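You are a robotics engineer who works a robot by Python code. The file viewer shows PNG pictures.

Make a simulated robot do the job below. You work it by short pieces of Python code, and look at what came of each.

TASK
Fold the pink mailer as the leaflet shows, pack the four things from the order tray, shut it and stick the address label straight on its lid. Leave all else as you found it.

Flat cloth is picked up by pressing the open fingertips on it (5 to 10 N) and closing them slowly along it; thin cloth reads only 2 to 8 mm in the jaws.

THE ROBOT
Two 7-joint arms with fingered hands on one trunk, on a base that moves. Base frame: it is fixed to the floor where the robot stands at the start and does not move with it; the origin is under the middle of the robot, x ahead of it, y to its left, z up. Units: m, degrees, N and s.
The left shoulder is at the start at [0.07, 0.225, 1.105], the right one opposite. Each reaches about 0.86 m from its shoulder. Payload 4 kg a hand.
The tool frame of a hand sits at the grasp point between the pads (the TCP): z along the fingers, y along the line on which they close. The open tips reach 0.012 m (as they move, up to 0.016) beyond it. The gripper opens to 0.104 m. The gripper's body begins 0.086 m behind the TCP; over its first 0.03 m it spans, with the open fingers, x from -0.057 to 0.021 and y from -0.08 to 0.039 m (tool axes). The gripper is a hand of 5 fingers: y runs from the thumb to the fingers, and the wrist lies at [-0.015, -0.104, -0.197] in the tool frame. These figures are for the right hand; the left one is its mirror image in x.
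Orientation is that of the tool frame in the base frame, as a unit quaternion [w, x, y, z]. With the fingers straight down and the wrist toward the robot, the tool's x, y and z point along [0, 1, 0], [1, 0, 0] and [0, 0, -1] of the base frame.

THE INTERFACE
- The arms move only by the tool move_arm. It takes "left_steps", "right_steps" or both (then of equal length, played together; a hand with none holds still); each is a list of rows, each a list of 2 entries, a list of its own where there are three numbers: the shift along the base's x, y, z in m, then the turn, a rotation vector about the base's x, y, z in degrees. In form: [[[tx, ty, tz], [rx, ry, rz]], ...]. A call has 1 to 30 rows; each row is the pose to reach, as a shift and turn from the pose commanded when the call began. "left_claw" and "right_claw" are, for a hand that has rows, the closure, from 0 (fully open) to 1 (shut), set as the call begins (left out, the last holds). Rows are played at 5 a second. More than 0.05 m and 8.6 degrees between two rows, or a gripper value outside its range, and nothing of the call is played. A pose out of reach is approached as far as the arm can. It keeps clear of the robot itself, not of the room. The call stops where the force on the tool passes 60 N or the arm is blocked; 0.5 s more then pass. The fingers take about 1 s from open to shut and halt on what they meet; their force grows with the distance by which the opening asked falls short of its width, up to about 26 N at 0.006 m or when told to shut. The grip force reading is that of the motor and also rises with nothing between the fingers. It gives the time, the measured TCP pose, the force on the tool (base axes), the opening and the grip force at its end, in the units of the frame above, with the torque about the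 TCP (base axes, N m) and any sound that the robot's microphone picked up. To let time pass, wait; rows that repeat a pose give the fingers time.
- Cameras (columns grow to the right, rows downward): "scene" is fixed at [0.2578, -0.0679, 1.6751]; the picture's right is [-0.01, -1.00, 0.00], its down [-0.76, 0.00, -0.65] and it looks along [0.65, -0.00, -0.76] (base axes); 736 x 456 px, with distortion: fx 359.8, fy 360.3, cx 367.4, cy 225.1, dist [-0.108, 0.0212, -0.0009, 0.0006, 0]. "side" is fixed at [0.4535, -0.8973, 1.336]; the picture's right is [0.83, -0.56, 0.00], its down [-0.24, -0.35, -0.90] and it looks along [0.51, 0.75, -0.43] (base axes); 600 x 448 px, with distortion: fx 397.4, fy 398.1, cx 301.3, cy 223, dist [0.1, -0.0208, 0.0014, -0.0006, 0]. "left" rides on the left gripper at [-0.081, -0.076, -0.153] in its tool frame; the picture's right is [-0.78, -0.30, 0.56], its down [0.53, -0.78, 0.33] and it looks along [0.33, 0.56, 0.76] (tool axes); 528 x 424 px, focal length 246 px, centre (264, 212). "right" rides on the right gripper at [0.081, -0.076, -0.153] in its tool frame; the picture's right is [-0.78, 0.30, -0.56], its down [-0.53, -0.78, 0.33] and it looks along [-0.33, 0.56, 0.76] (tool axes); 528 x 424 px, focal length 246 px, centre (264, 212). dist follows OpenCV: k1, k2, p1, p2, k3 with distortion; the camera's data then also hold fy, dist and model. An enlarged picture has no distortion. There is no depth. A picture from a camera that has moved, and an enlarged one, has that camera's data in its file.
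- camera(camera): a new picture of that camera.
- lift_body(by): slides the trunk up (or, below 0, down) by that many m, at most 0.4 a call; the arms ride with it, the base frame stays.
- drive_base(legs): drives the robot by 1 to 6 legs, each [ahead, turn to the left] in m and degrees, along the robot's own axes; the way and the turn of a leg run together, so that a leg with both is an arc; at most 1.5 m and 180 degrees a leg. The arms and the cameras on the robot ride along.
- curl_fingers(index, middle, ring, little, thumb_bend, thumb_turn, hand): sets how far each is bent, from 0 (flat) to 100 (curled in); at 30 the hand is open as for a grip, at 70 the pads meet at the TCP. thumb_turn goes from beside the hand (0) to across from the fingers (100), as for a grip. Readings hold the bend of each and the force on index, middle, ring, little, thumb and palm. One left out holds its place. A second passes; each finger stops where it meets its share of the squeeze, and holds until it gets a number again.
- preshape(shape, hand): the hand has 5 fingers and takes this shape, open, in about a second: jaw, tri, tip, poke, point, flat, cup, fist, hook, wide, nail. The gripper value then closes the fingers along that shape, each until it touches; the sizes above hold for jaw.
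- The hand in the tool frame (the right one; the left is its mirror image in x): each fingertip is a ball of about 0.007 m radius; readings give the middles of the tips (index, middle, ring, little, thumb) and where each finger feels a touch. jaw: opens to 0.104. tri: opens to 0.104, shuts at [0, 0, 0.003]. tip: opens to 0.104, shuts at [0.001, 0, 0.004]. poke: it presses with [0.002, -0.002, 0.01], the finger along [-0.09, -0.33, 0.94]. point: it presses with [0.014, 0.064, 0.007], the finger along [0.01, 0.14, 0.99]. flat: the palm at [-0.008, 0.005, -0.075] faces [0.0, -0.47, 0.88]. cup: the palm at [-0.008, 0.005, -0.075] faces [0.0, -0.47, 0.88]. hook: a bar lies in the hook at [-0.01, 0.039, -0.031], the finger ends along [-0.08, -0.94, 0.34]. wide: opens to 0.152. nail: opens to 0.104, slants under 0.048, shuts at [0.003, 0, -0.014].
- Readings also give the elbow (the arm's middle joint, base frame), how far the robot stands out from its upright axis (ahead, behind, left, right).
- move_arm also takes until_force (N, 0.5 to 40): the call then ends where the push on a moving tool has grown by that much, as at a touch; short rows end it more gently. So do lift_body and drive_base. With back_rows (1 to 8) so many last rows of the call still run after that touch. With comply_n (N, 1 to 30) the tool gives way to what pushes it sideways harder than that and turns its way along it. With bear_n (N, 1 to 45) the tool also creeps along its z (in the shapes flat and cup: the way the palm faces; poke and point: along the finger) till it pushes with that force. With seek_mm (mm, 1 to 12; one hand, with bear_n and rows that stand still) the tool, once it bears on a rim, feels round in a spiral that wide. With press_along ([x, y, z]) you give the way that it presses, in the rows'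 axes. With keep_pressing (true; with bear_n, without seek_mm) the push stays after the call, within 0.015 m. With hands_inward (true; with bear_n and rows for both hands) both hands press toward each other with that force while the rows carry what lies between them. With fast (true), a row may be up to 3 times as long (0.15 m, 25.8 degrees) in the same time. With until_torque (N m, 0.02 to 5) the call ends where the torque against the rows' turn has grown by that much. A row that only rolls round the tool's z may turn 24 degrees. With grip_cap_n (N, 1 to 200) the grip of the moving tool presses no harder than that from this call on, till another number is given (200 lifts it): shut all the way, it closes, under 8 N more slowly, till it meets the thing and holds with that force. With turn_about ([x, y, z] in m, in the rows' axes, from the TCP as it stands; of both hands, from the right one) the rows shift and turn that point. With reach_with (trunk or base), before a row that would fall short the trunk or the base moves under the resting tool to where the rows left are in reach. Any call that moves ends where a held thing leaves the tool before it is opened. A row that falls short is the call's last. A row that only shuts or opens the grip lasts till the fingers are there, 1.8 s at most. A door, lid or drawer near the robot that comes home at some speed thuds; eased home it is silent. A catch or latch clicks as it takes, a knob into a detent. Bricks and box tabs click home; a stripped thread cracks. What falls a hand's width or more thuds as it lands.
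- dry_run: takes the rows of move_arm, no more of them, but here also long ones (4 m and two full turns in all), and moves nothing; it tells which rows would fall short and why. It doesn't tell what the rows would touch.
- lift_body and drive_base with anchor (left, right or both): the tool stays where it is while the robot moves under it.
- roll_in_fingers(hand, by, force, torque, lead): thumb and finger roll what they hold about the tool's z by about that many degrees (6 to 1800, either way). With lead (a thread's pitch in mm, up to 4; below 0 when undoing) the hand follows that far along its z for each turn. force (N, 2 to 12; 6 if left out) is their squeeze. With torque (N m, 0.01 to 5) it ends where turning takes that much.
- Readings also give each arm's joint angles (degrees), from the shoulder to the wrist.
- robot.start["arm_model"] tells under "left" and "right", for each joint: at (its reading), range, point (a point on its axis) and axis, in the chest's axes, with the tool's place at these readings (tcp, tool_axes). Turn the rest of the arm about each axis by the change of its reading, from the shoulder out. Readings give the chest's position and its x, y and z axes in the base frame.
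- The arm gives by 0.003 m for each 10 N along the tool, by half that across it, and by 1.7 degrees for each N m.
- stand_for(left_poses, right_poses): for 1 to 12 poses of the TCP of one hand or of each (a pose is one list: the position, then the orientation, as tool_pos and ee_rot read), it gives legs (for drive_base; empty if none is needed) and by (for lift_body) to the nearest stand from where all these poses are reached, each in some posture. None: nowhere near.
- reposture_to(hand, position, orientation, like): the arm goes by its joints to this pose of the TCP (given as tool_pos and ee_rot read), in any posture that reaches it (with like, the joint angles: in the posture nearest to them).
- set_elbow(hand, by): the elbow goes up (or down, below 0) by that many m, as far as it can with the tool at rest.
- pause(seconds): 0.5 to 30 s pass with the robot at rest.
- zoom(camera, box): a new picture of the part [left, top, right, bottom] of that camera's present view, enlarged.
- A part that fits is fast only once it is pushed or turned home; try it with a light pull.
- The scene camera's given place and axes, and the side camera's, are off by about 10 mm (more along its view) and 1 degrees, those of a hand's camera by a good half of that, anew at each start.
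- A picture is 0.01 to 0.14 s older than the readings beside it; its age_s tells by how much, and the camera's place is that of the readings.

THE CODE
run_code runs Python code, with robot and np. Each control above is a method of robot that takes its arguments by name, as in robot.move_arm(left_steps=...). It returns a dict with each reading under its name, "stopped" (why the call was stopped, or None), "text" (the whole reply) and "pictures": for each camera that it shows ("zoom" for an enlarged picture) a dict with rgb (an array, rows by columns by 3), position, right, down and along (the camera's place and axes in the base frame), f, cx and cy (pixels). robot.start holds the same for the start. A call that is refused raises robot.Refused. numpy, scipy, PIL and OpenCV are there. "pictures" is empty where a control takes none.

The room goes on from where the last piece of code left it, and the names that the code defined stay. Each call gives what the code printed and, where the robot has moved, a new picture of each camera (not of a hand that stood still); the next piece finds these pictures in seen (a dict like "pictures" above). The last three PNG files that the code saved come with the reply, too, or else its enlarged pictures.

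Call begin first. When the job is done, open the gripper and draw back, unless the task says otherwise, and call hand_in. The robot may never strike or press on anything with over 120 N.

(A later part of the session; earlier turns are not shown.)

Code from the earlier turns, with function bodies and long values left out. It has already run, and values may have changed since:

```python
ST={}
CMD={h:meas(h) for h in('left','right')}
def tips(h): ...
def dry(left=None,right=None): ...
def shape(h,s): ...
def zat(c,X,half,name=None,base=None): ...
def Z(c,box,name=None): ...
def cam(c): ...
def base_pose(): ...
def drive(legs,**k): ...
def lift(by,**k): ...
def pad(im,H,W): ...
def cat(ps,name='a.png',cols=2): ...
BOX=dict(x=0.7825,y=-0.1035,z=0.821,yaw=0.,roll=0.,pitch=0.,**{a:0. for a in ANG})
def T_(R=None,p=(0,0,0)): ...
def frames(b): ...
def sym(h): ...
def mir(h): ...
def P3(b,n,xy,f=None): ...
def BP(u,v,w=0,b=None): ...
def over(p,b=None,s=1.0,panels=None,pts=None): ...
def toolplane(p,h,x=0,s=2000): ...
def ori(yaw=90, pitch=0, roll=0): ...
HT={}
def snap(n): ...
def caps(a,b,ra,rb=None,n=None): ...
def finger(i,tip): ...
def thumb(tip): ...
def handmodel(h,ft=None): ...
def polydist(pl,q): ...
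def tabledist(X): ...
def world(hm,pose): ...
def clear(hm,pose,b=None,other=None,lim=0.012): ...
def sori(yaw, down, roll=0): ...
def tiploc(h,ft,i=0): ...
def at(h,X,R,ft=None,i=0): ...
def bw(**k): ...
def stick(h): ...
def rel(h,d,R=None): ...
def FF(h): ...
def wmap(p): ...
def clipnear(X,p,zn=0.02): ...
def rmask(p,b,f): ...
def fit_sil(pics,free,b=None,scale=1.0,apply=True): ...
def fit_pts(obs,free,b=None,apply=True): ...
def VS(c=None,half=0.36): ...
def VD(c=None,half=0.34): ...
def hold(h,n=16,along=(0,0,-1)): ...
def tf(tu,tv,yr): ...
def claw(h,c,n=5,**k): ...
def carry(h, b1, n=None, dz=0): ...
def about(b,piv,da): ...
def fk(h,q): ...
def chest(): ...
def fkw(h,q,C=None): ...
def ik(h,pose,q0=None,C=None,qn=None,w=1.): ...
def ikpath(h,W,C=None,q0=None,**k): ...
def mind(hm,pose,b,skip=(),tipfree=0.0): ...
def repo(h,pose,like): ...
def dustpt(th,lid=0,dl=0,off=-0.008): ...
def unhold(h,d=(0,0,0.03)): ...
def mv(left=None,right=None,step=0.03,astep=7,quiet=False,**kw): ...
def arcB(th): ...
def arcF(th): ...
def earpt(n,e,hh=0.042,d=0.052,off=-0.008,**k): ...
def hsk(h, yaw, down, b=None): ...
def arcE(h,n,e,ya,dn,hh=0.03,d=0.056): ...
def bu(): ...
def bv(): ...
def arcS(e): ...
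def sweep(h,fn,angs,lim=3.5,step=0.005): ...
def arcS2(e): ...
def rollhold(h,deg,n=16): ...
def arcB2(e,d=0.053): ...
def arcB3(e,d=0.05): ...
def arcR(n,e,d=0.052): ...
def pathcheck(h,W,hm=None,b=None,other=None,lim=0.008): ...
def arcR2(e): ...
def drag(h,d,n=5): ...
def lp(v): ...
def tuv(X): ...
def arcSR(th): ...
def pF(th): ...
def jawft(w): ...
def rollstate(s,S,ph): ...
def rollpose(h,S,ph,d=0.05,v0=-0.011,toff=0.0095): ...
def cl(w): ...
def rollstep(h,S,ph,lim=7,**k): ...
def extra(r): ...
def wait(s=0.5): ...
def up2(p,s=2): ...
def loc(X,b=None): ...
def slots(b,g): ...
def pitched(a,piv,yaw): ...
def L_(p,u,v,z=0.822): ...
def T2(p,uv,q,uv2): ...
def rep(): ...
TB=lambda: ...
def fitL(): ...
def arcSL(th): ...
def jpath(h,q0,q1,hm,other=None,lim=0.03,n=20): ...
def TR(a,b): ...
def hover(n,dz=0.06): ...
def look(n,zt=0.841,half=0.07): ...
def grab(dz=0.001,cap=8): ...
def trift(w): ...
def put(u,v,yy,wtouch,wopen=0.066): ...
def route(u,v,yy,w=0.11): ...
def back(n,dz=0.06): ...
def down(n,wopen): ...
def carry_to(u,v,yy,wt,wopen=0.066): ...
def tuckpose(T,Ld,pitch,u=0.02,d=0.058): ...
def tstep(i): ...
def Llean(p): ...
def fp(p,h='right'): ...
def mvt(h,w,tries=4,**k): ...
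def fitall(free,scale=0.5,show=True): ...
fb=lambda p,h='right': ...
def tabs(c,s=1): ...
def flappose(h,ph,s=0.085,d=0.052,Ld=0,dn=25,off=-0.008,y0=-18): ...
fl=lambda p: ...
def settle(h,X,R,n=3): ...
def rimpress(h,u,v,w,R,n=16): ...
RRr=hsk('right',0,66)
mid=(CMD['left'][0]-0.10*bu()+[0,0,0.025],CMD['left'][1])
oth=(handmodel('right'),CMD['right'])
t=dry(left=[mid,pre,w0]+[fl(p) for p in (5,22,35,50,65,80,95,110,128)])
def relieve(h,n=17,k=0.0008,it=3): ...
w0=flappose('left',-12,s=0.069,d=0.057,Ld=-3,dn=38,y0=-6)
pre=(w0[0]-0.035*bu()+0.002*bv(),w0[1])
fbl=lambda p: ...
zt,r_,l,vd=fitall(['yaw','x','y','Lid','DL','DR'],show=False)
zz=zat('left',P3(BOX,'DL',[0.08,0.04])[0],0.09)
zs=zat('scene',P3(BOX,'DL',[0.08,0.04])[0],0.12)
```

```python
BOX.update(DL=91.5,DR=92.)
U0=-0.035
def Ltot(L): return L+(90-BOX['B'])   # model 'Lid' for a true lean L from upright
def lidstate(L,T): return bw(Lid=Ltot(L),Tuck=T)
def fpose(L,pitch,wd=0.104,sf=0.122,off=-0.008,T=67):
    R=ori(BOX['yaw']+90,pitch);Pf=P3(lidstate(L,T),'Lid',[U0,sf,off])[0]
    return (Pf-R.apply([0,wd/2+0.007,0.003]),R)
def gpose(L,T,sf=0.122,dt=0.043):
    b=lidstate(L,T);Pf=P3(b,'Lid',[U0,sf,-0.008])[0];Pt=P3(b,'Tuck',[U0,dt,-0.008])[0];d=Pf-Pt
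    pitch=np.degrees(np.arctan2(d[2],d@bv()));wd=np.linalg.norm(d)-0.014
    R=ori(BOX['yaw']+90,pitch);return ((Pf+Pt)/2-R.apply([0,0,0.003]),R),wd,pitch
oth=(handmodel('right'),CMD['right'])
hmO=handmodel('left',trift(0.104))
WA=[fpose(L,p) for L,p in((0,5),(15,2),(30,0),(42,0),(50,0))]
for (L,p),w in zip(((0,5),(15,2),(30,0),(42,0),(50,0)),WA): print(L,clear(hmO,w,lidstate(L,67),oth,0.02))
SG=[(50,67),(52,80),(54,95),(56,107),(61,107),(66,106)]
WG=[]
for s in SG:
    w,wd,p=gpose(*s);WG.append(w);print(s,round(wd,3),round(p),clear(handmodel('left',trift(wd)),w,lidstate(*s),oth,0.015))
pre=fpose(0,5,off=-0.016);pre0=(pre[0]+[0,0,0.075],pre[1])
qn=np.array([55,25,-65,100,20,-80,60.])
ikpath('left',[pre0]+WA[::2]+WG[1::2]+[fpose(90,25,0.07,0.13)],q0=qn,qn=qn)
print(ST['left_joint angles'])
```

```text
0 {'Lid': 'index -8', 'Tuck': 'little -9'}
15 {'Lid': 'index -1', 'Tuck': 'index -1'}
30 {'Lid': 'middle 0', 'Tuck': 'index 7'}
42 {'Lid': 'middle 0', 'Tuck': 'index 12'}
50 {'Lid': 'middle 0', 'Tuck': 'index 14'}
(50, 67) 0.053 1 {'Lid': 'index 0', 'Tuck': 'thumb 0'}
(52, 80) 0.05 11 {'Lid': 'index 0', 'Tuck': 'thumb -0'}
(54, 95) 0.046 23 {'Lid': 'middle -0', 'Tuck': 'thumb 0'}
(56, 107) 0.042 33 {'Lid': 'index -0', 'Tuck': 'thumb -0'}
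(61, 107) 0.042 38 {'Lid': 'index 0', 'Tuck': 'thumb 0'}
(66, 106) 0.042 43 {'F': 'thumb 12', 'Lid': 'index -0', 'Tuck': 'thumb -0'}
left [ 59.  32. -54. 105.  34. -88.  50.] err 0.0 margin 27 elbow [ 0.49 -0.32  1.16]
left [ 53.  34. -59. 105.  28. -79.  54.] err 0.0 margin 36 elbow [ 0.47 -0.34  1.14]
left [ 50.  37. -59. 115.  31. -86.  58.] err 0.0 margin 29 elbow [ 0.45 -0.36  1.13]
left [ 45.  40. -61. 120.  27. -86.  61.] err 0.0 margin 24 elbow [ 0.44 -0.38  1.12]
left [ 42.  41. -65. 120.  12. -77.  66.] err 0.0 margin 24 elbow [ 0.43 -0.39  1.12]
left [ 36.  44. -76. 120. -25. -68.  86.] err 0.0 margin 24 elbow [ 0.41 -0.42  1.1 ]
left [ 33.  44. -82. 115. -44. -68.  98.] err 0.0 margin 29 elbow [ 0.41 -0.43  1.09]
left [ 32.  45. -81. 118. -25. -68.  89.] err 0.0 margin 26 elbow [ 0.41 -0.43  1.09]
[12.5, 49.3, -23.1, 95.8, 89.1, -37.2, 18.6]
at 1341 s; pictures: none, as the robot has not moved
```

```python
hmO=handmodel('left',HT['jaw'])
SA=((0,-12),(15,-6),(30,0),(42,0),(50,0))
WA=[fpose(L,p,sf=np.interp(L,[0,40],[0.128,0.122])) for L,p in SA]
for (L,p),w in zip(SA,WA): print(L,clear(hmO,w,lidstate(L,67),oth,0.02))
for s in SG:
    w,wd,p=gpose(*s);print(s,clear(handmodel('left',jawft(wd)),w,lidstate(*s),oth,0.015))
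pre=fpose(0,-12,sf=0.128,off=-0.018);pre0=(pre[0]+[0,0,0.075],pre[1])
print(clear(hmO,pre,None,oth,0.02),clear(hmO,pre0,None,oth,0.02))
W0=[(CMD['left'][0]-0.05*bu()-0.02*bv()+[0,0,0.04],CMD['left'][1]),(BP(-0.20,-0.03,0.28),ori(BOX['yaw']+55,15))]
pathcheck('left',W0,other=oth,lim=0.02)
W1=[(BP(-0.12,0.02,0.295),ori(BOX['yaw']+80,0)),pre0,pre]
pathcheck('left',W0+W1,hm=hmO,other=oth,lim=0.02)
print(dry(left=W0+W1+WA+WG))
```

```text
0 {'Lid': 'index -2', 'Tuck': 'index -2'}
15 {'Lid': 'middle -1', 'Tuck': 'index 1'}
30 {'Lid': 'middle -1', 'Tuck': 'index 5'}
42 {'Lid': 'middle -1', 'Tuck': 'index 10'}
50 {'Lid': 'middle -1', 'Tuck': 'index 13'}
(50, 67) {'Lid': 'middle -1', 'Tuck': 'thumb 1'}
(52, 80) {'Lid': 'middle -1', 'Tuck': 'thumb 1'}
(54, 95) {'Lid': 'middle -1', 'Tuck': 'thumb 1'}
(56, 107) {'Lid': 'middle -0', 'Tuck': 'thumb 1'}
(61, 107) {'Lid': 'middle -0', 'Tuck': 'thumb 1'}
(66, 106) {'F': 'thumb 11', 'Lid': 'middle -0', 'Tuck': 'thumb 1'}
{'Lid': 'index 7', 'Tuck': 'index 7'} {}
left path {}
left path {'Lid': (7.0, 'index', '36/36'), 'Tuck': (7.0, 'index', '36/36')}
every row is in reach
left fingertips at the last pose, as now bent (base frame): [[0.792, -0.132, 0.981], [0.751, -0.215, 0.977], [0.735, -0.217, 0.978], [0.723, -0.217, 0.982], [0.782, -0.173, 0.988]]
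at 1341 s; pictures: scene, side
```

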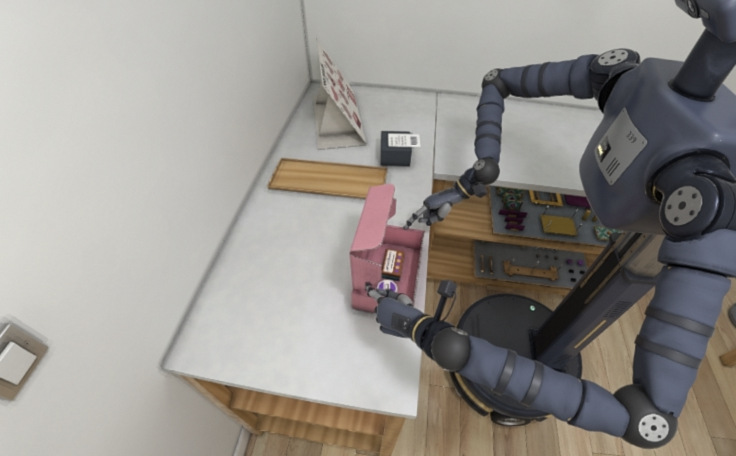

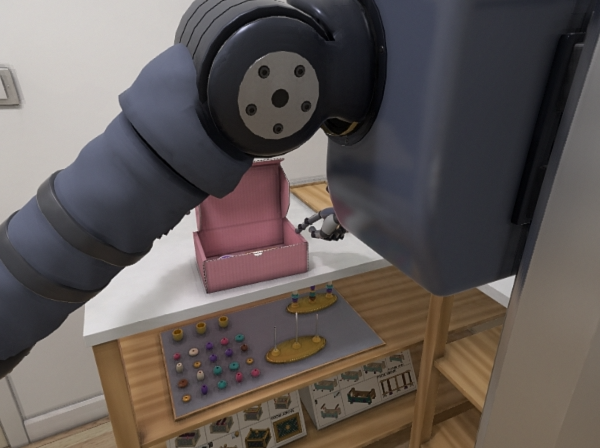

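```python
mv(left=W0,step=0.025);shape('left','jaw');claw('left',0.0,3,grip_cap_n=200)
mv(left=W1[:2],step=0.025);mv(left=pre,step=0.015);wait();print(FF('left'),ST['left_finger forces'])
def fL(L): return fpose(L,np.interp(L,[0,15,30],[-12,-6,0]),sf=np.interp(L,[0,40],[0.128,0.122]))
def lsweep(fn,angs,lim=5,step=0.005):
    for a in angs:
        mv(left=fn(a),step=step,astep=3,quiet=True);wait();f=ST['left_finger forces'];print(a,FF('left'),f,FF('right'))
        if sum(f)>lim: print('too hard');return False
    return True
lsweep(fL,[0,8,16,23,30])
BOX.update(Lid=Ltot(29))
def views():
    zt=zat('scene',BP(-0.02,0.0,0.1),0.24);r_=cam('right');l=cam('left');vd=VD()
    return zt,r_,l,vd
zt,r_,l,vd=views()
cat([over(r_),over(zt),over(l),over(vd)],'a.png',2)
```

```text
left pos [ 0.6139 -0.1176  1.1009] err [ 0.6  0.3 -0.1] aerr 0.2 F [0.2, -0.1, 0.2] w 0.0273 ff [0.0, 0.1, 0.1, 0.1, 0.0, 0.0] q [30.4, 63.0, -21.5, 108.4, 82.0, -56.7, -13.6]
left pos [ 0.788  -0.0841  1.1159] err [-1.5  0.3 -0.8] aerr 0.4 F [0.1, 0.1, 0.4] w 0.098 ff [0.0, 0.0, 0.1, 0.1, 0.0, 0.0] q [65.2, 22.4, -47.2, 89.3, 44.6, -101.6, 40.2]
left pos [ 0.7888 -0.0858  1.0409] err [-0.7 -1.4 -0.8] aerr 0.3 F [0.1, -0.8, -0.3] w 0.098 ff [0.0, 0.0, 0.0, 0.1, 0.0, 0.1] q [58.3, 24.1, -50.6, 89.3, 41.1, -93.3, 40.9]
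[ 0.5  0.2 -0.6] [0.0, 0.0, 0.0, 0.0, 0.0, 0.0]
0 [-0.4 -0.1  0.1] [0.1, 0.0, 0.0, 0.1, 0.0, 0.0] [ 0.1 -0.3 16.1]
8 [-0.3  1.   0.2] [0.9, 0.1, 0.0, 0.0, 0.0, 0.0] [ 0.7 -1.6 16.5]
16 [0.7 1.6 2.4] [1.3, 0.4, 0.0, 0.1, 0.0, 0.0] [ 0.2 -0.3 16.2]
23 [ 0.9  2.5 -1. ] [2.1, 0.0, 0.0, 0.0, 0.0, 0.1] [-0.3 -1.8 16.7]
30 [-0.1  2.   1.6] [2.1, 0.0, 0.0, 0.0, 0.1, 0.0] [ 0.  -1.  16.6]
at 1364 s; pictures: scene, left, side, a.png
```

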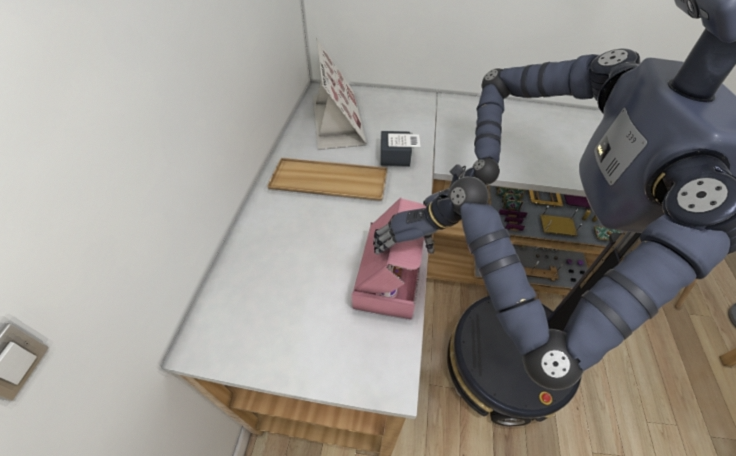

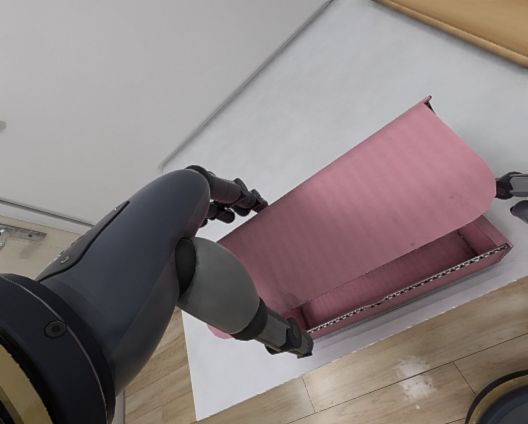

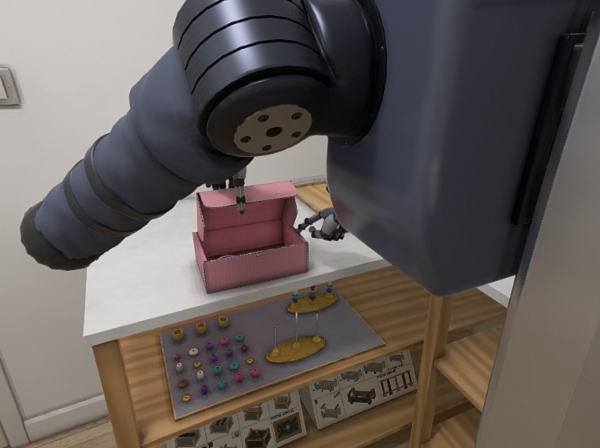

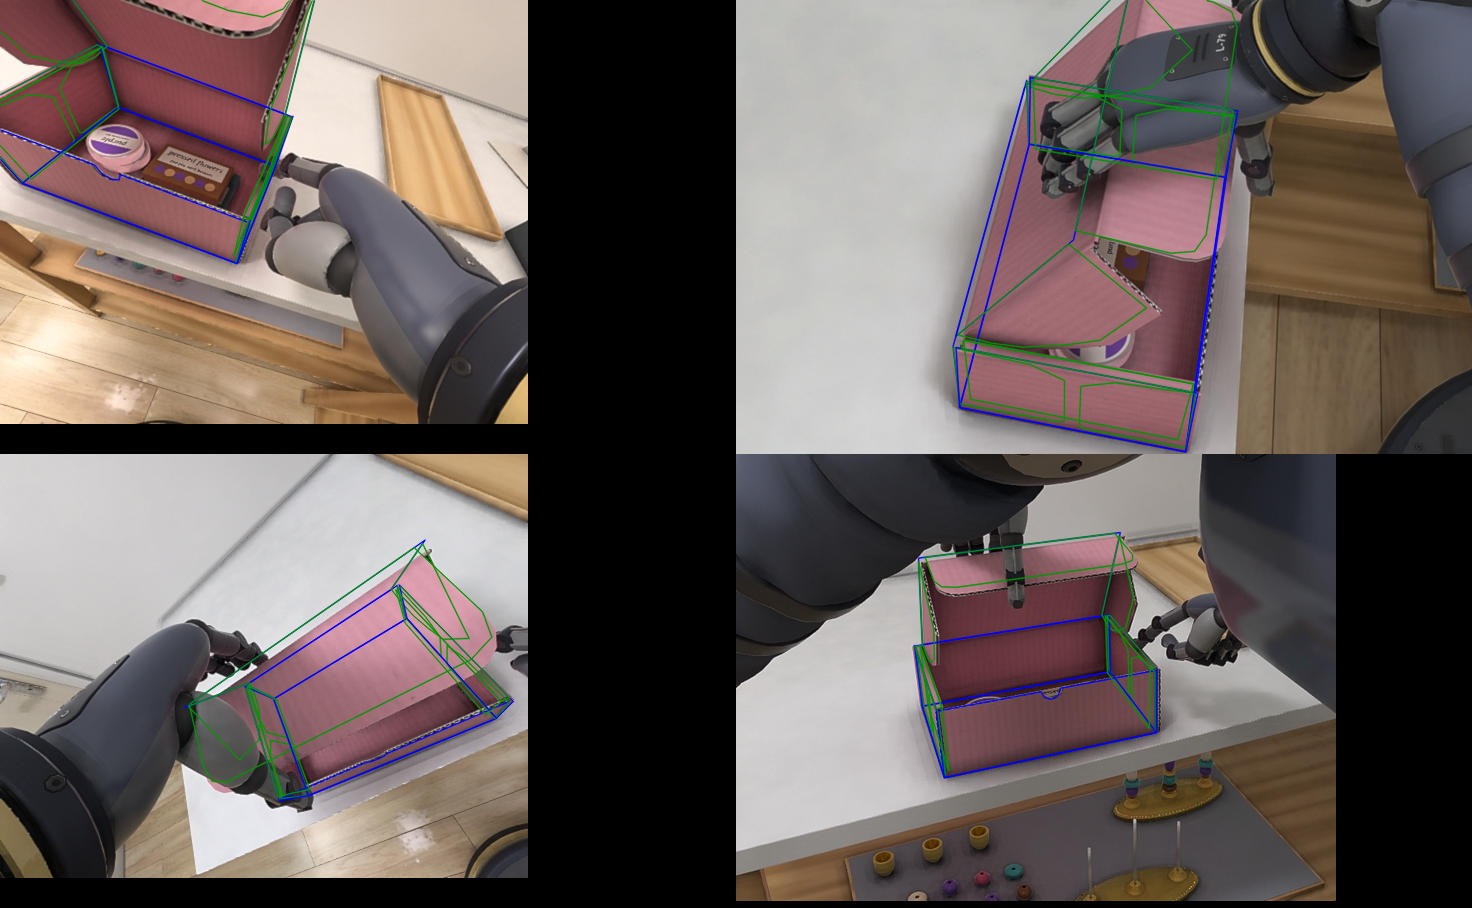

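```python
fit_sil([zt,r_,l,vd],['Lid','B','Tuck','x','y','yaw'],scale=0.5)
print(np.round(loc(tips('left')),4),ST['left_touch'])
print('tip in lid frame',np.round((tips('left')-frames(BOX)['Lid'][:3,3])@frames(BOX)['Lid'][:3,:3],4))
lsweep(fL,[36,42,47],lim=6)
BOX.update(Lid=BOX['Lid']+17)
zt,r_,l,vd=views();fit_sil([zt,r_,l,vd],['Lid','B','Tuck'],scale=0.5)
print('tip in lid frame',np.round((tips('left')-frames(BOX)['Lid'][:3,3])@frames(BOX)['Lid'][:3,:3],4))
cat([over(r_),over(zt),over(l),over(vd)],'a.png',2)
```

```text
fit {'Lid': 33.2, 'B': 88.2, 'Tuck': 61.6, 'x': np.float64(0.8141), 'y': np.float64(-0.1323), 'yaw': -11.7}
[[-0.027   0.0175  0.1863]
 [-0.0445  0.0271  0.1882]
 [-0.0602  0.0275  0.1917]
 [-0.077   0.0257  0.211 ]
 [-0.0323 -0.0919  0.191 ]] [[-0.006, 0.0459, 0.0083], None, None, None, None]
tip in lid frame [[-0.027   0.1252 -0.0041]
 [-0.0445  0.1217 -0.0133]
 [-0.0602  0.1245 -0.0155]
 [-0.077   0.1419 -0.024 ]
 [-0.0323  0.1863  0.0867]]
36 [0.5 1.  0.2] [1.3, 0.1, 0.0, 0.1, 0.0, 0.0] [-0.3 -0.5 15.9]
42 [0.1 1.2 0.3] [1.6, 0.0, 0.1, 0.0, 0.1, 0.0] [ 0.3 -1.6 15.6]
47 [0.1 0.8 0.9] [1.3, 0.1, 0.0, 0.0, 0.0, 0.0] [ 0.2 -1.  16.6]
fit {'Lid': 49.5, 'B': 88.2, 'Tuck': 60.9}
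tip in lid frame [[-0.0297  0.1257 -0.0044]
 [-0.0466  0.1206 -0.0098]
 [-0.0624  0.1227 -0.0127]
 [-0.0791  0.1371 -0.0255]
 [-0.0335  0.2103  0.0682]]
at 1375 s; pictures: scene, left, side, a.png
```

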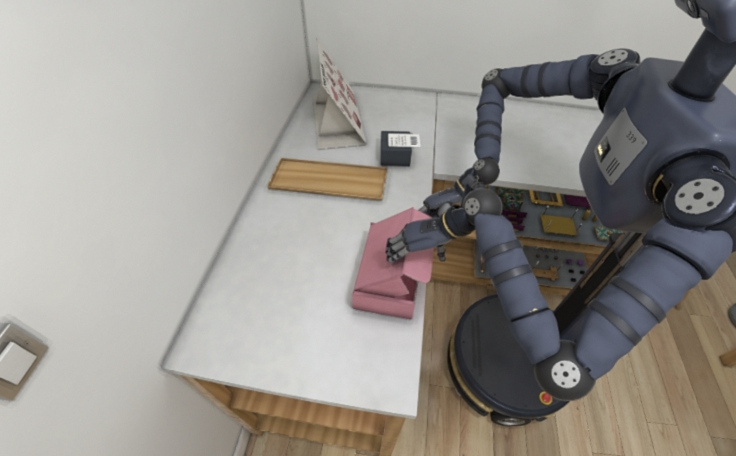

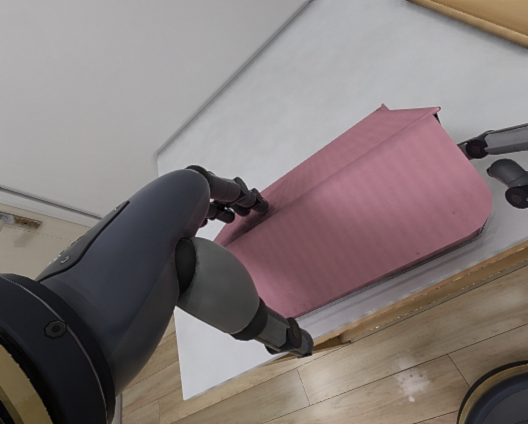

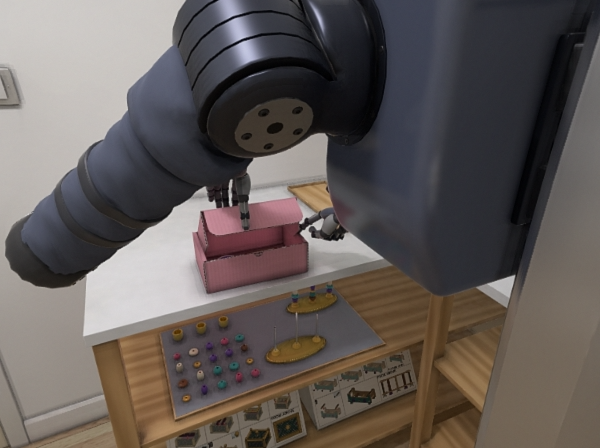

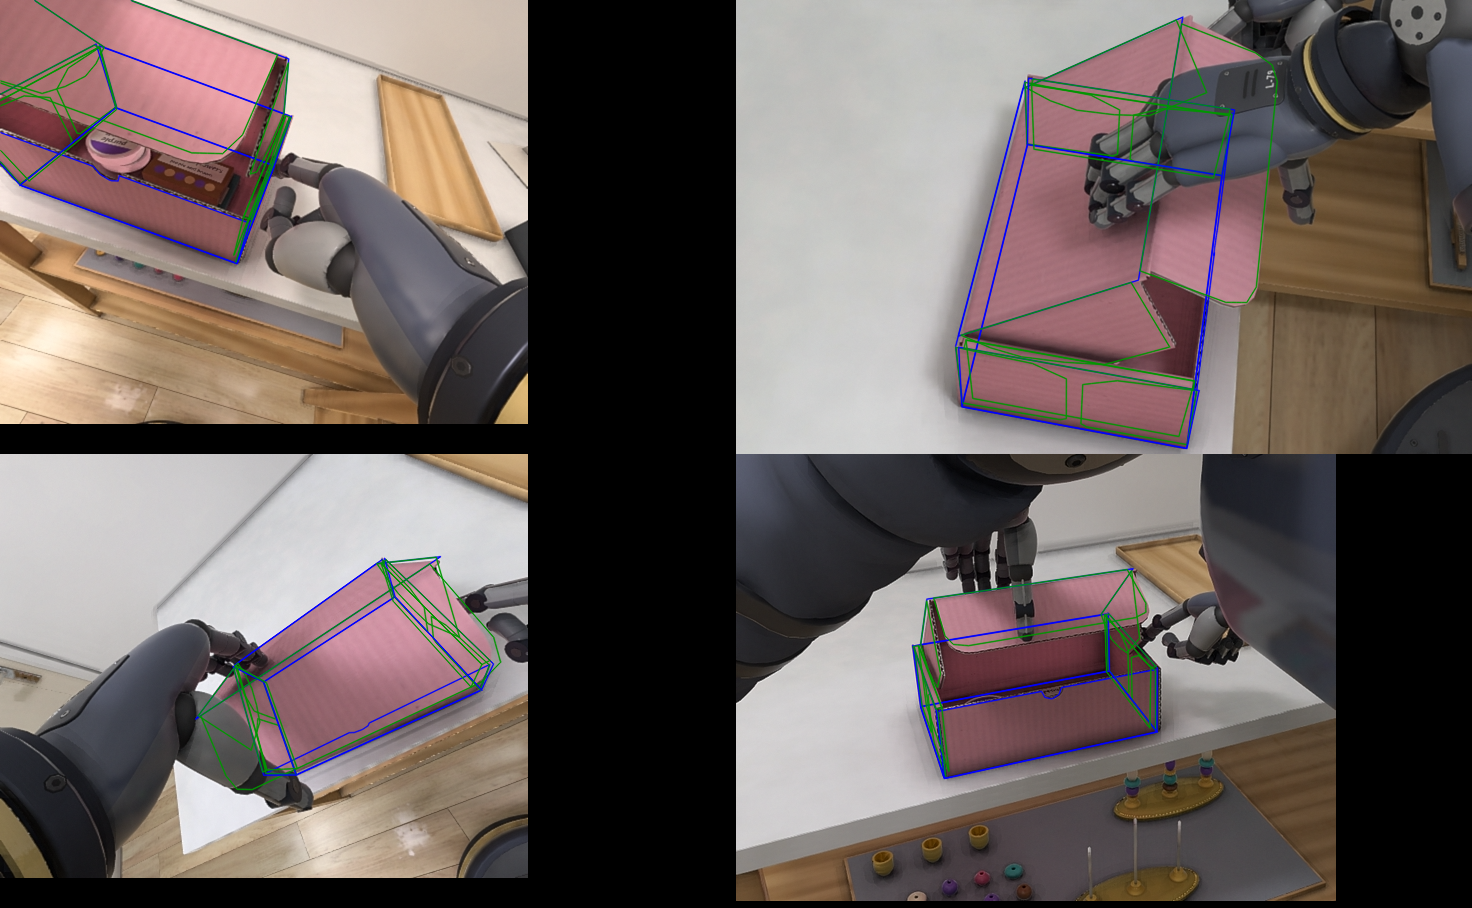

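```python
print(ST['left_fingertips'],ST['left_bend'],ST['left_width'])
def gstep(L,T,wd=None,pitch=None,sf=0.122,dt=0.043,lim=9):
    b=lidstate(L,T);Pf=P3(b,'Lid',[U0,sf,-0.0065])[0];Pt=P3(b,'Tuck',[U0,dt,-0.008])[0];d=Pf-Pt
    if pitch is None: pitch=np.degrees(np.arctan2(d[2],d@bv()))
    if wd is None: wd=np.linalg.norm(d)-0.014
    R=ori(BOX['yaw']+90,pitch);ft=np.array(ST['left_fingertips']);kw={}
    yi=min(ft[0][1],ft[1][1]);cur=yi-ft[4][1]-0.014
    if abs(wd-GW[0])>0.0032: kw['left_claw']=cl(wd);yi=min(yi,wd/2+0.007) if wd<GW[0] else wd/2+0.007;GW[0]=wd
    w=(Pf-R.apply([0,yi,0.0035]),R)
    mvt('left',w,step=0.004,astep=3,quiet=True,**kw);wait()
    ft=np.array(ST['left_fingertips']);f=ST['left_finger forces']
    print((L,T),'pitch %.0f w %.3f y'%(pitch,wd),ft[[0,1,4],1],FF('left'),f,FF('right'));return sum(f)<lim
GW=[0.104]
for wd in (0.104,0.09,0.078,0.066):
    if not gstep(52,62,wd=wd,pitch=-3):break
BOX.update(Lid=Ltot(52),Tuck=62)
zt,r_,l,vd=views()
cat([over(r_),over(zt),over(l),over(vd)],'a.png',2)
```

```text
[[-0.0059, 0.0514, 0.0047], [0.011, 0.0589, 0.0041], [0.0267, 0.0593, 0.0005], [0.0434, 0.0574, -0.0188], [-0.0017, -0.06, 0.0013]] [36.0, 30.0, 30.0, 30.0, 34.0, 97.0] 0.0948
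(52, 62) pitch -3 w 0.104 y [ 0.0496  0.0589 -0.06  ] [ 0.  -0.2  1.5] [1.3, 0.0, 0.0, 0.0, 0.0, 0.1] [ 0.2 -0.1 16.1]
(52, 62) pitch -3 w 0.090 y [ 0.0527  0.053  -0.053 ] [0.3 0.2 0.4] [0.5, 0.5, 0.0, 0.0, 0.0, 0.1] [ 0.6 -0.1 15.8]
(52, 62) pitch -3 w 0.078 y [ 0.0457  0.0482 -0.0415] [0.4 0.8 0.6] [1.0, 0.1, 0.0, 0.0, 0.0, 0.0] [ 0.8 -1.5 15.5]
(52, 62) pitch -3 w 0.066 y [ 0.0392  0.0413 -0.0411] [-0.5  1.8  1. ] [0.4, 0.9, 0.0, 0.1, 0.0, 0.0] [ 0.5 -1.5 16.7]
at 1383 s; pictures: scene, left, side, a.png
```

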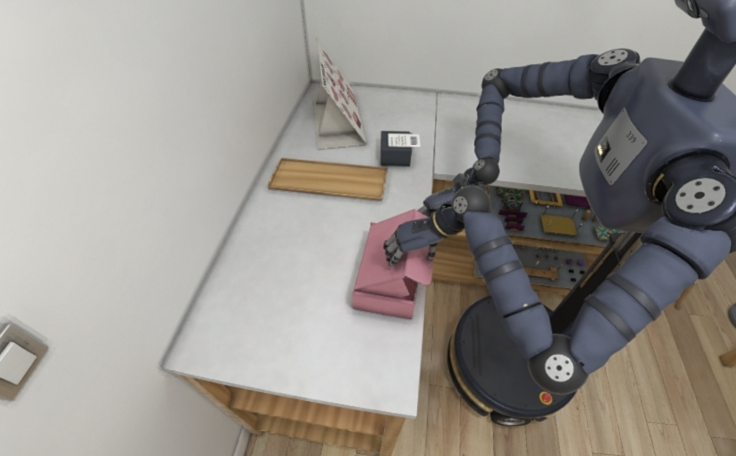

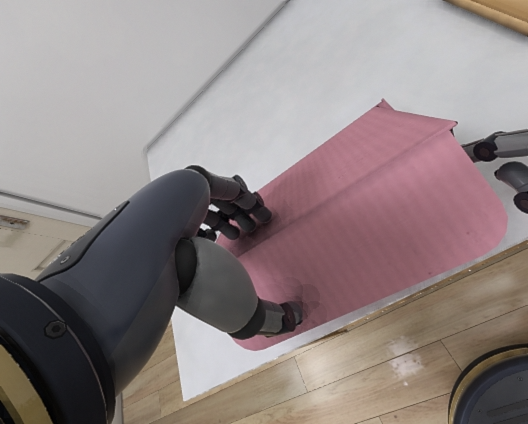

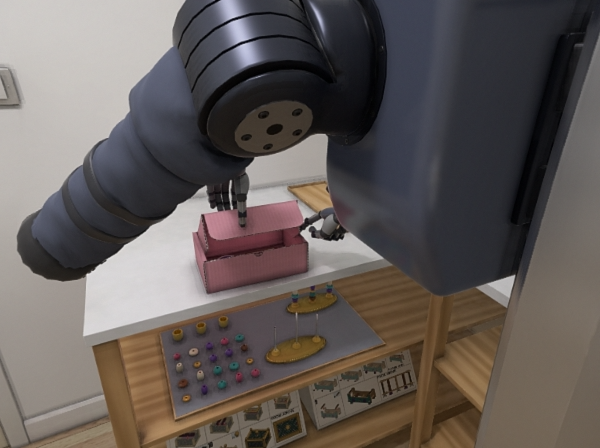

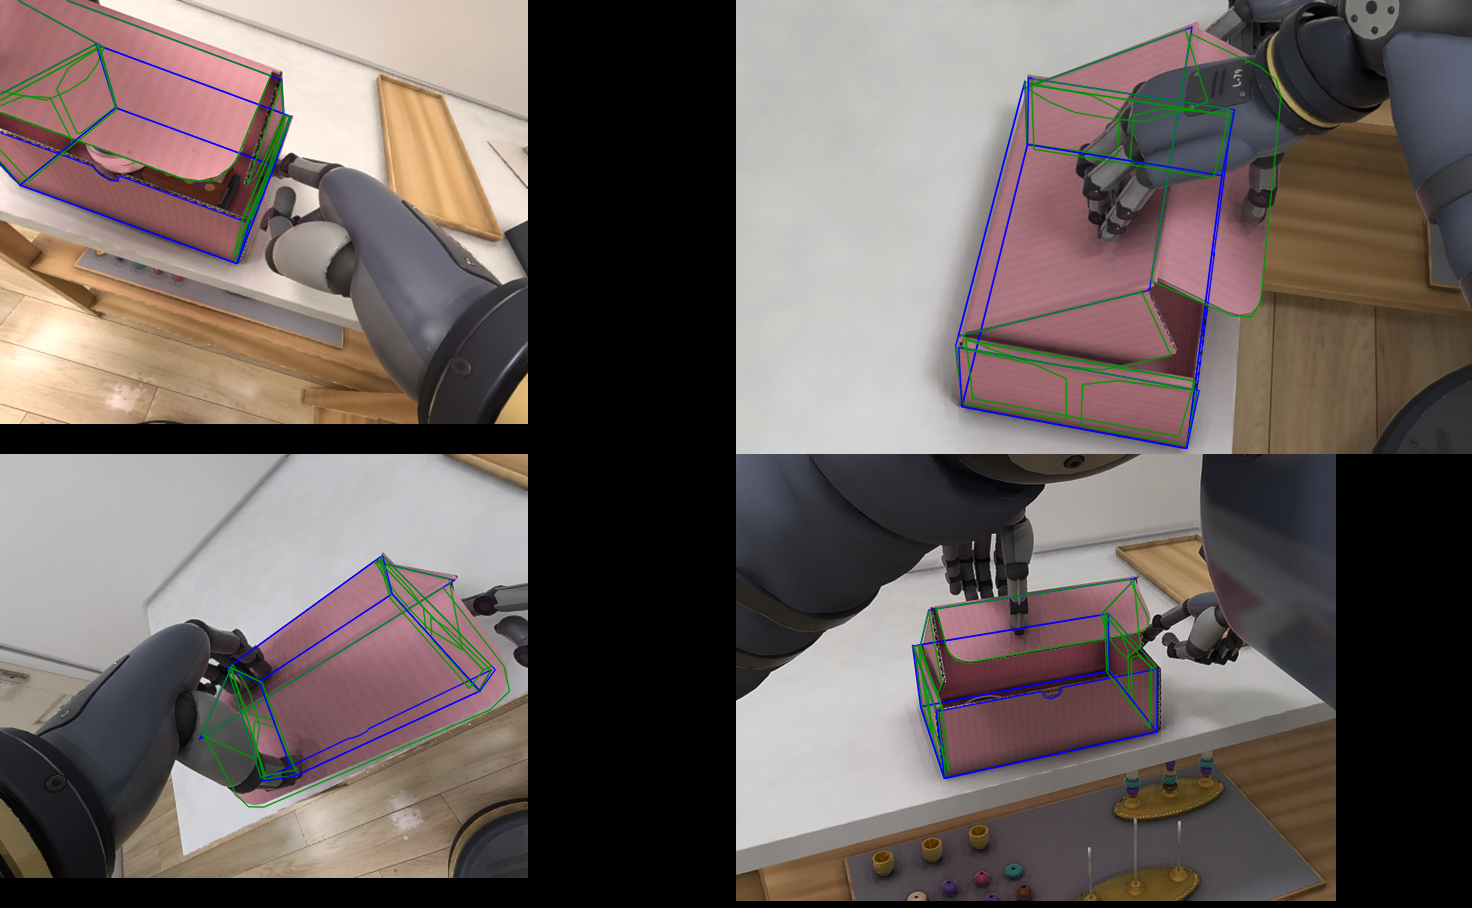

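```python
for s in ((52,65),(52,76),(53,87),(54,97),(55,104)):
    if not gstep(*s,dt=0.046,lim=11):break
BOX.update(Lid=Ltot(s[0]),Tuck=s[1])
zt=zat('scene',BP(-0.08,-0.04,0.1),0.12);r_=zat('right',BP(0.07,-0.06,0.1),0.09);vd=zat('side',BP(-0.03,-0.06,0.1),0.17);l=cam('left')
cat([over(r_),over(zt),l,over(vd)],'a.png',2)
```

```text
(52, 65) pitch 2 w 0.056 y [ 0.0306  0.0324 -0.0283] [-0.1  0.2  1.2] [0.6, 0.7, 0.0, 0.1, 1.1, 0.0] [ 0.2  0.9 15.4]
STOPPED stopped in row 3 (left hand): the held thing left the tool; the commanded pose is now the measured one
left pos [ 0.7719 -0.1699  0.9771] err [0. 0. 0.] aerr 0.0 F [0.4, -0.1, 0.9] w 0.0565 ff [0.0, 0.0, 0.1, 0.1, 0.7, 0.0] q [36.9, 37.4, -55.5, 119.4, 14.9, -81.4, 58.4]
(52, 76) pitch 9 w 0.053 y [ 0.0345  0.0345 -0.0347] [ 1.4 -1.4  0.6] [0.1, 0.0, 0.0, 0.0, 2.1, 0.0] [ 0.4 -0.4 16.7]
(53, 87) pitch 18 w 0.050 y [ 0.0322  0.0314 -0.034 ] [ 0.5 -1.7  1. ] [0.0, 0.0, 0.0, 0.0, 1.9, 0.0] [-0.1 -0.7 16.1]
(54, 97) pitch 26 w 0.046 y [ 0.0303  0.0294 -0.0333] [ 0.2 -3.3  1.8] [0.0, 0.0, 0.0, 0.1, 3.5, 0.0] [ 0.5  0.  17.2]
(55, 104) pitch 31 w 0.044 y [ 0.0303  0.0294 -0.0311] [ 0.2 -3.7  2.2] [0.0, 0.1, 0.1, 0.0, 3.8, 0.1] [-0.4 -0.9 16.1]
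at 1392 s; pictures: scene, left, side, a.png
```

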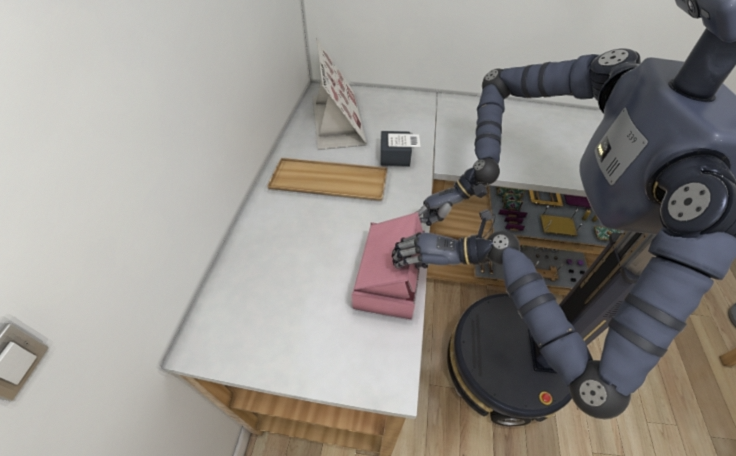

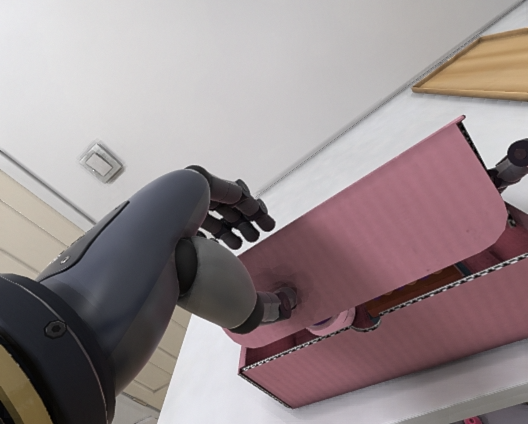

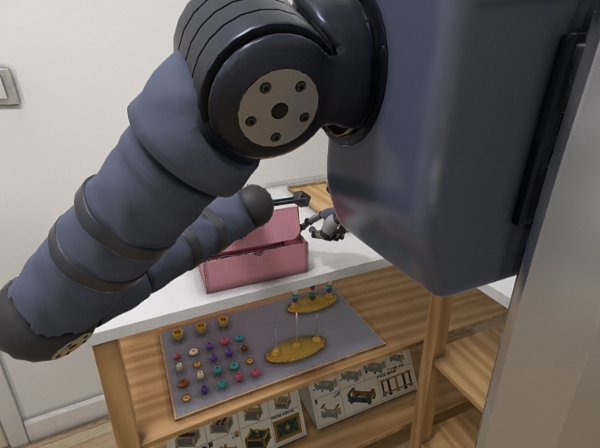

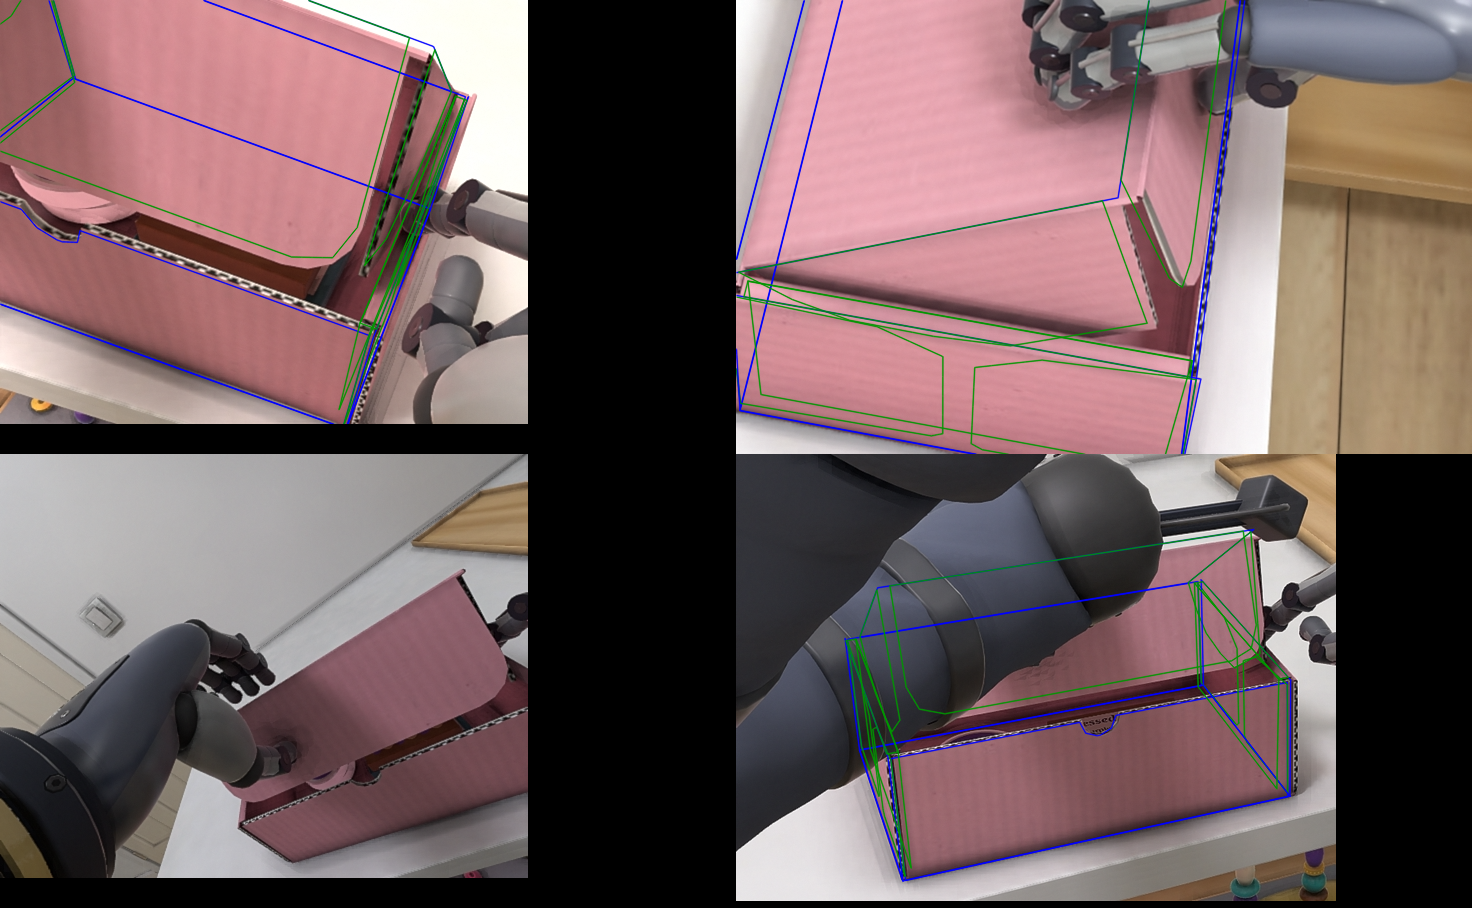

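```python
zt=zat('scene',BP(-0.075,-0.07,0.085),0.045);print(loc(zt['position']))
fit_sil([zat('scene',BP(-0.08,-0.04,0.1),0.12),cam('right'),cam('left')],['Lid','Tuck'],scale=0.4,apply=False)
zr=zat('right',BP(0.09,-0.07,0.085),0.045)
cat([zt,zr],'a.png',2)
```

```text
[-0.5493 -0.0448  0.8524]
fit {'Lid': 57.5, 'Tuck': 98.8}
at 1392 s; pictures: a.png
```

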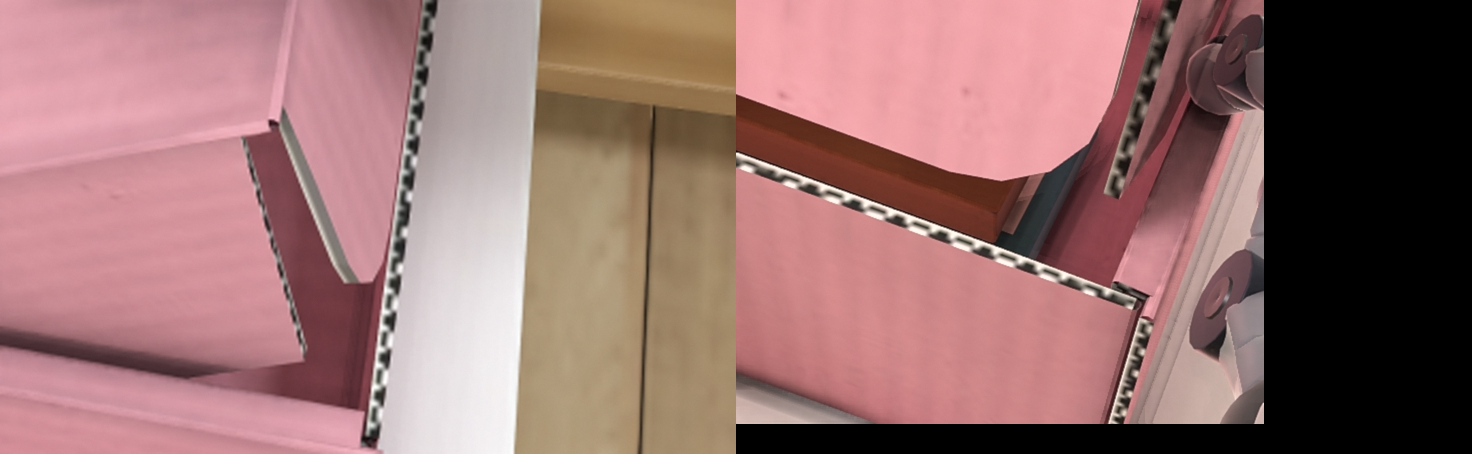

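```python
ims=[]
for s in ((55,108),(58,108.5)):
    ok=gstep(*s,dt=0.046,lim=9);ims.append(zat('scene',BP(-0.075,-0.07,0.085),0.045))
ims+=[zat('right',BP(0.09,-0.07,0.085),0.045),cam('left')]
cat(ims,'a.png',2)
```

```text
(55, 108) pitch 34 w 0.042 y [ 0.0271  0.0275 -0.0322] [-0.8 -3.4  2.3] [0.0, 0.0, 0.0, 0.0, 3.4, 0.0] [ 0.5 -0.1 15.7]
(58, 108.5) pitch 38 w 0.042 y [ 0.0271  0.0275 -0.0274] [-0.2 -3.1  2.4] [0.0, 0.0, 0.0, 0.0, 3.3, 0.0] [ 0.3 -0.1 16.4]
at 1394 s; pictures: scene, left, side, a.png
```

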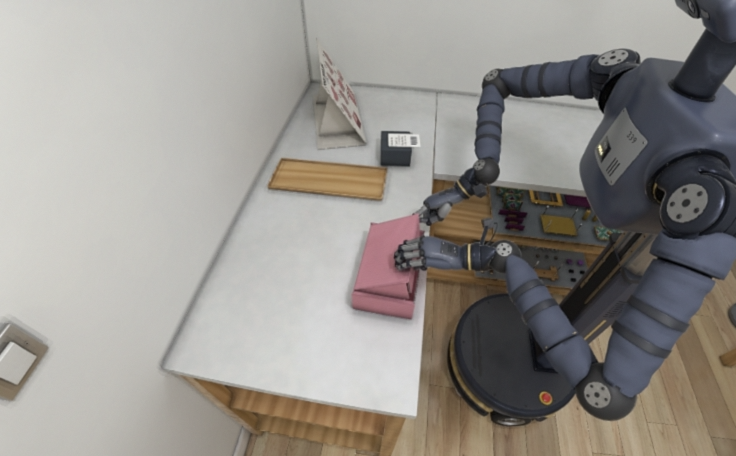

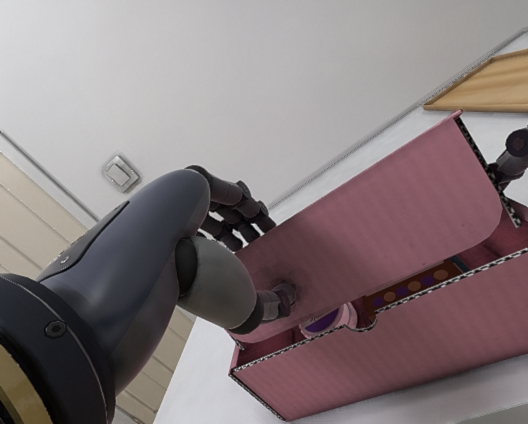

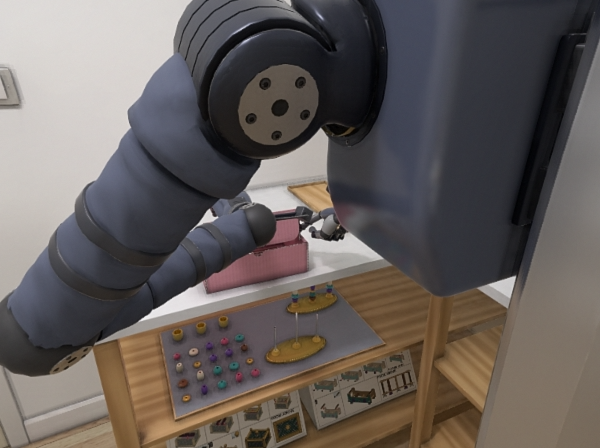

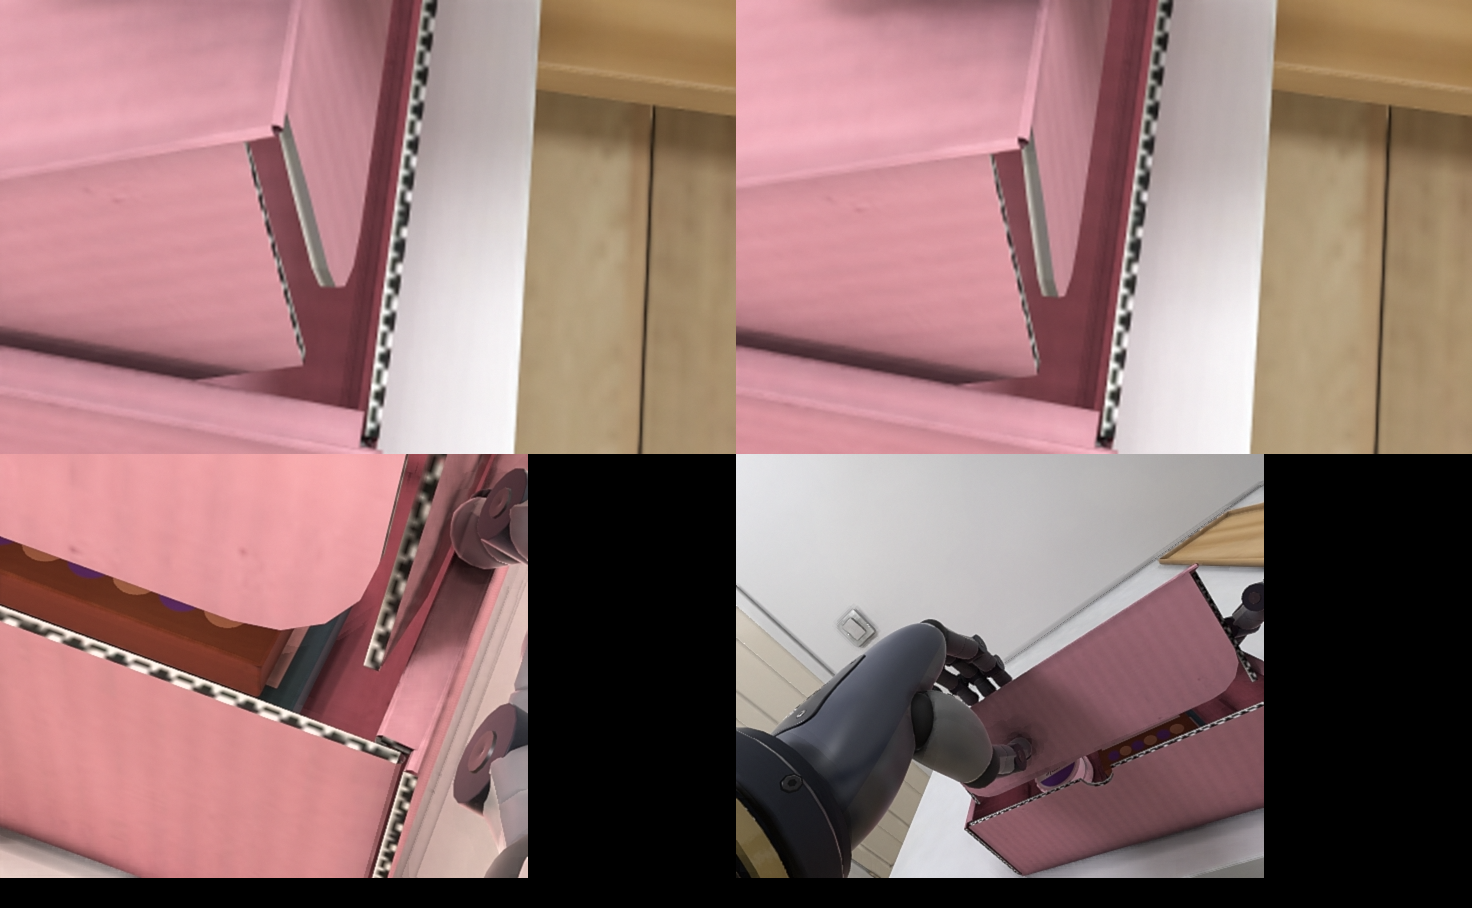

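```python
ims=[]
for s in ((61,105),(64,104),(67,103)):
    ok=gstep(*s,dt=0.046,lim=9,wd=0.042);ims.append(zat('scene',BP(-0.075,-0.07,0.085),0.045))
    print(np.round(loc(tips('left')[4]),4))
    if not ok:break
cat([ims[0],ims[-1],zat('right',BP(0.09,-0.07,0.085),0.045),cam('left')],'a.png',2)
```

```text
(61, 105) pitch 38 w 0.042 y [ 0.0271  0.0275 -0.0297] [-0.6 -1.6  1.3] [0.0, 0.1, 0.0, 0.1, 2.4, 0.1] [ 0.8 -1.2 16.9]
[-0.0349 -0.0699  0.1096]
(64, 104) pitch 40 w 0.042 y [ 0.0271  0.0275 -0.0291] [-0.4 -3.6  2. ] [0.0, 0.1, 0.0, 0.0, 2.8, 0.0] [ 0.9 -0.3 16.2]
[-0.0343 -0.0714  0.1036]
(67, 103) pitch 43 w 0.042 y [ 0.0271  0.0275 -0.0291] [-1.3 -1.8  1.1] [0.0, 0.1, 0.0, 0.0, 2.7, 0.1] [ 0.8 -0.2 16.9]
[-0.0343 -0.0731  0.0969]
at 1398 s; pictures: scene, left, side, a.png
```

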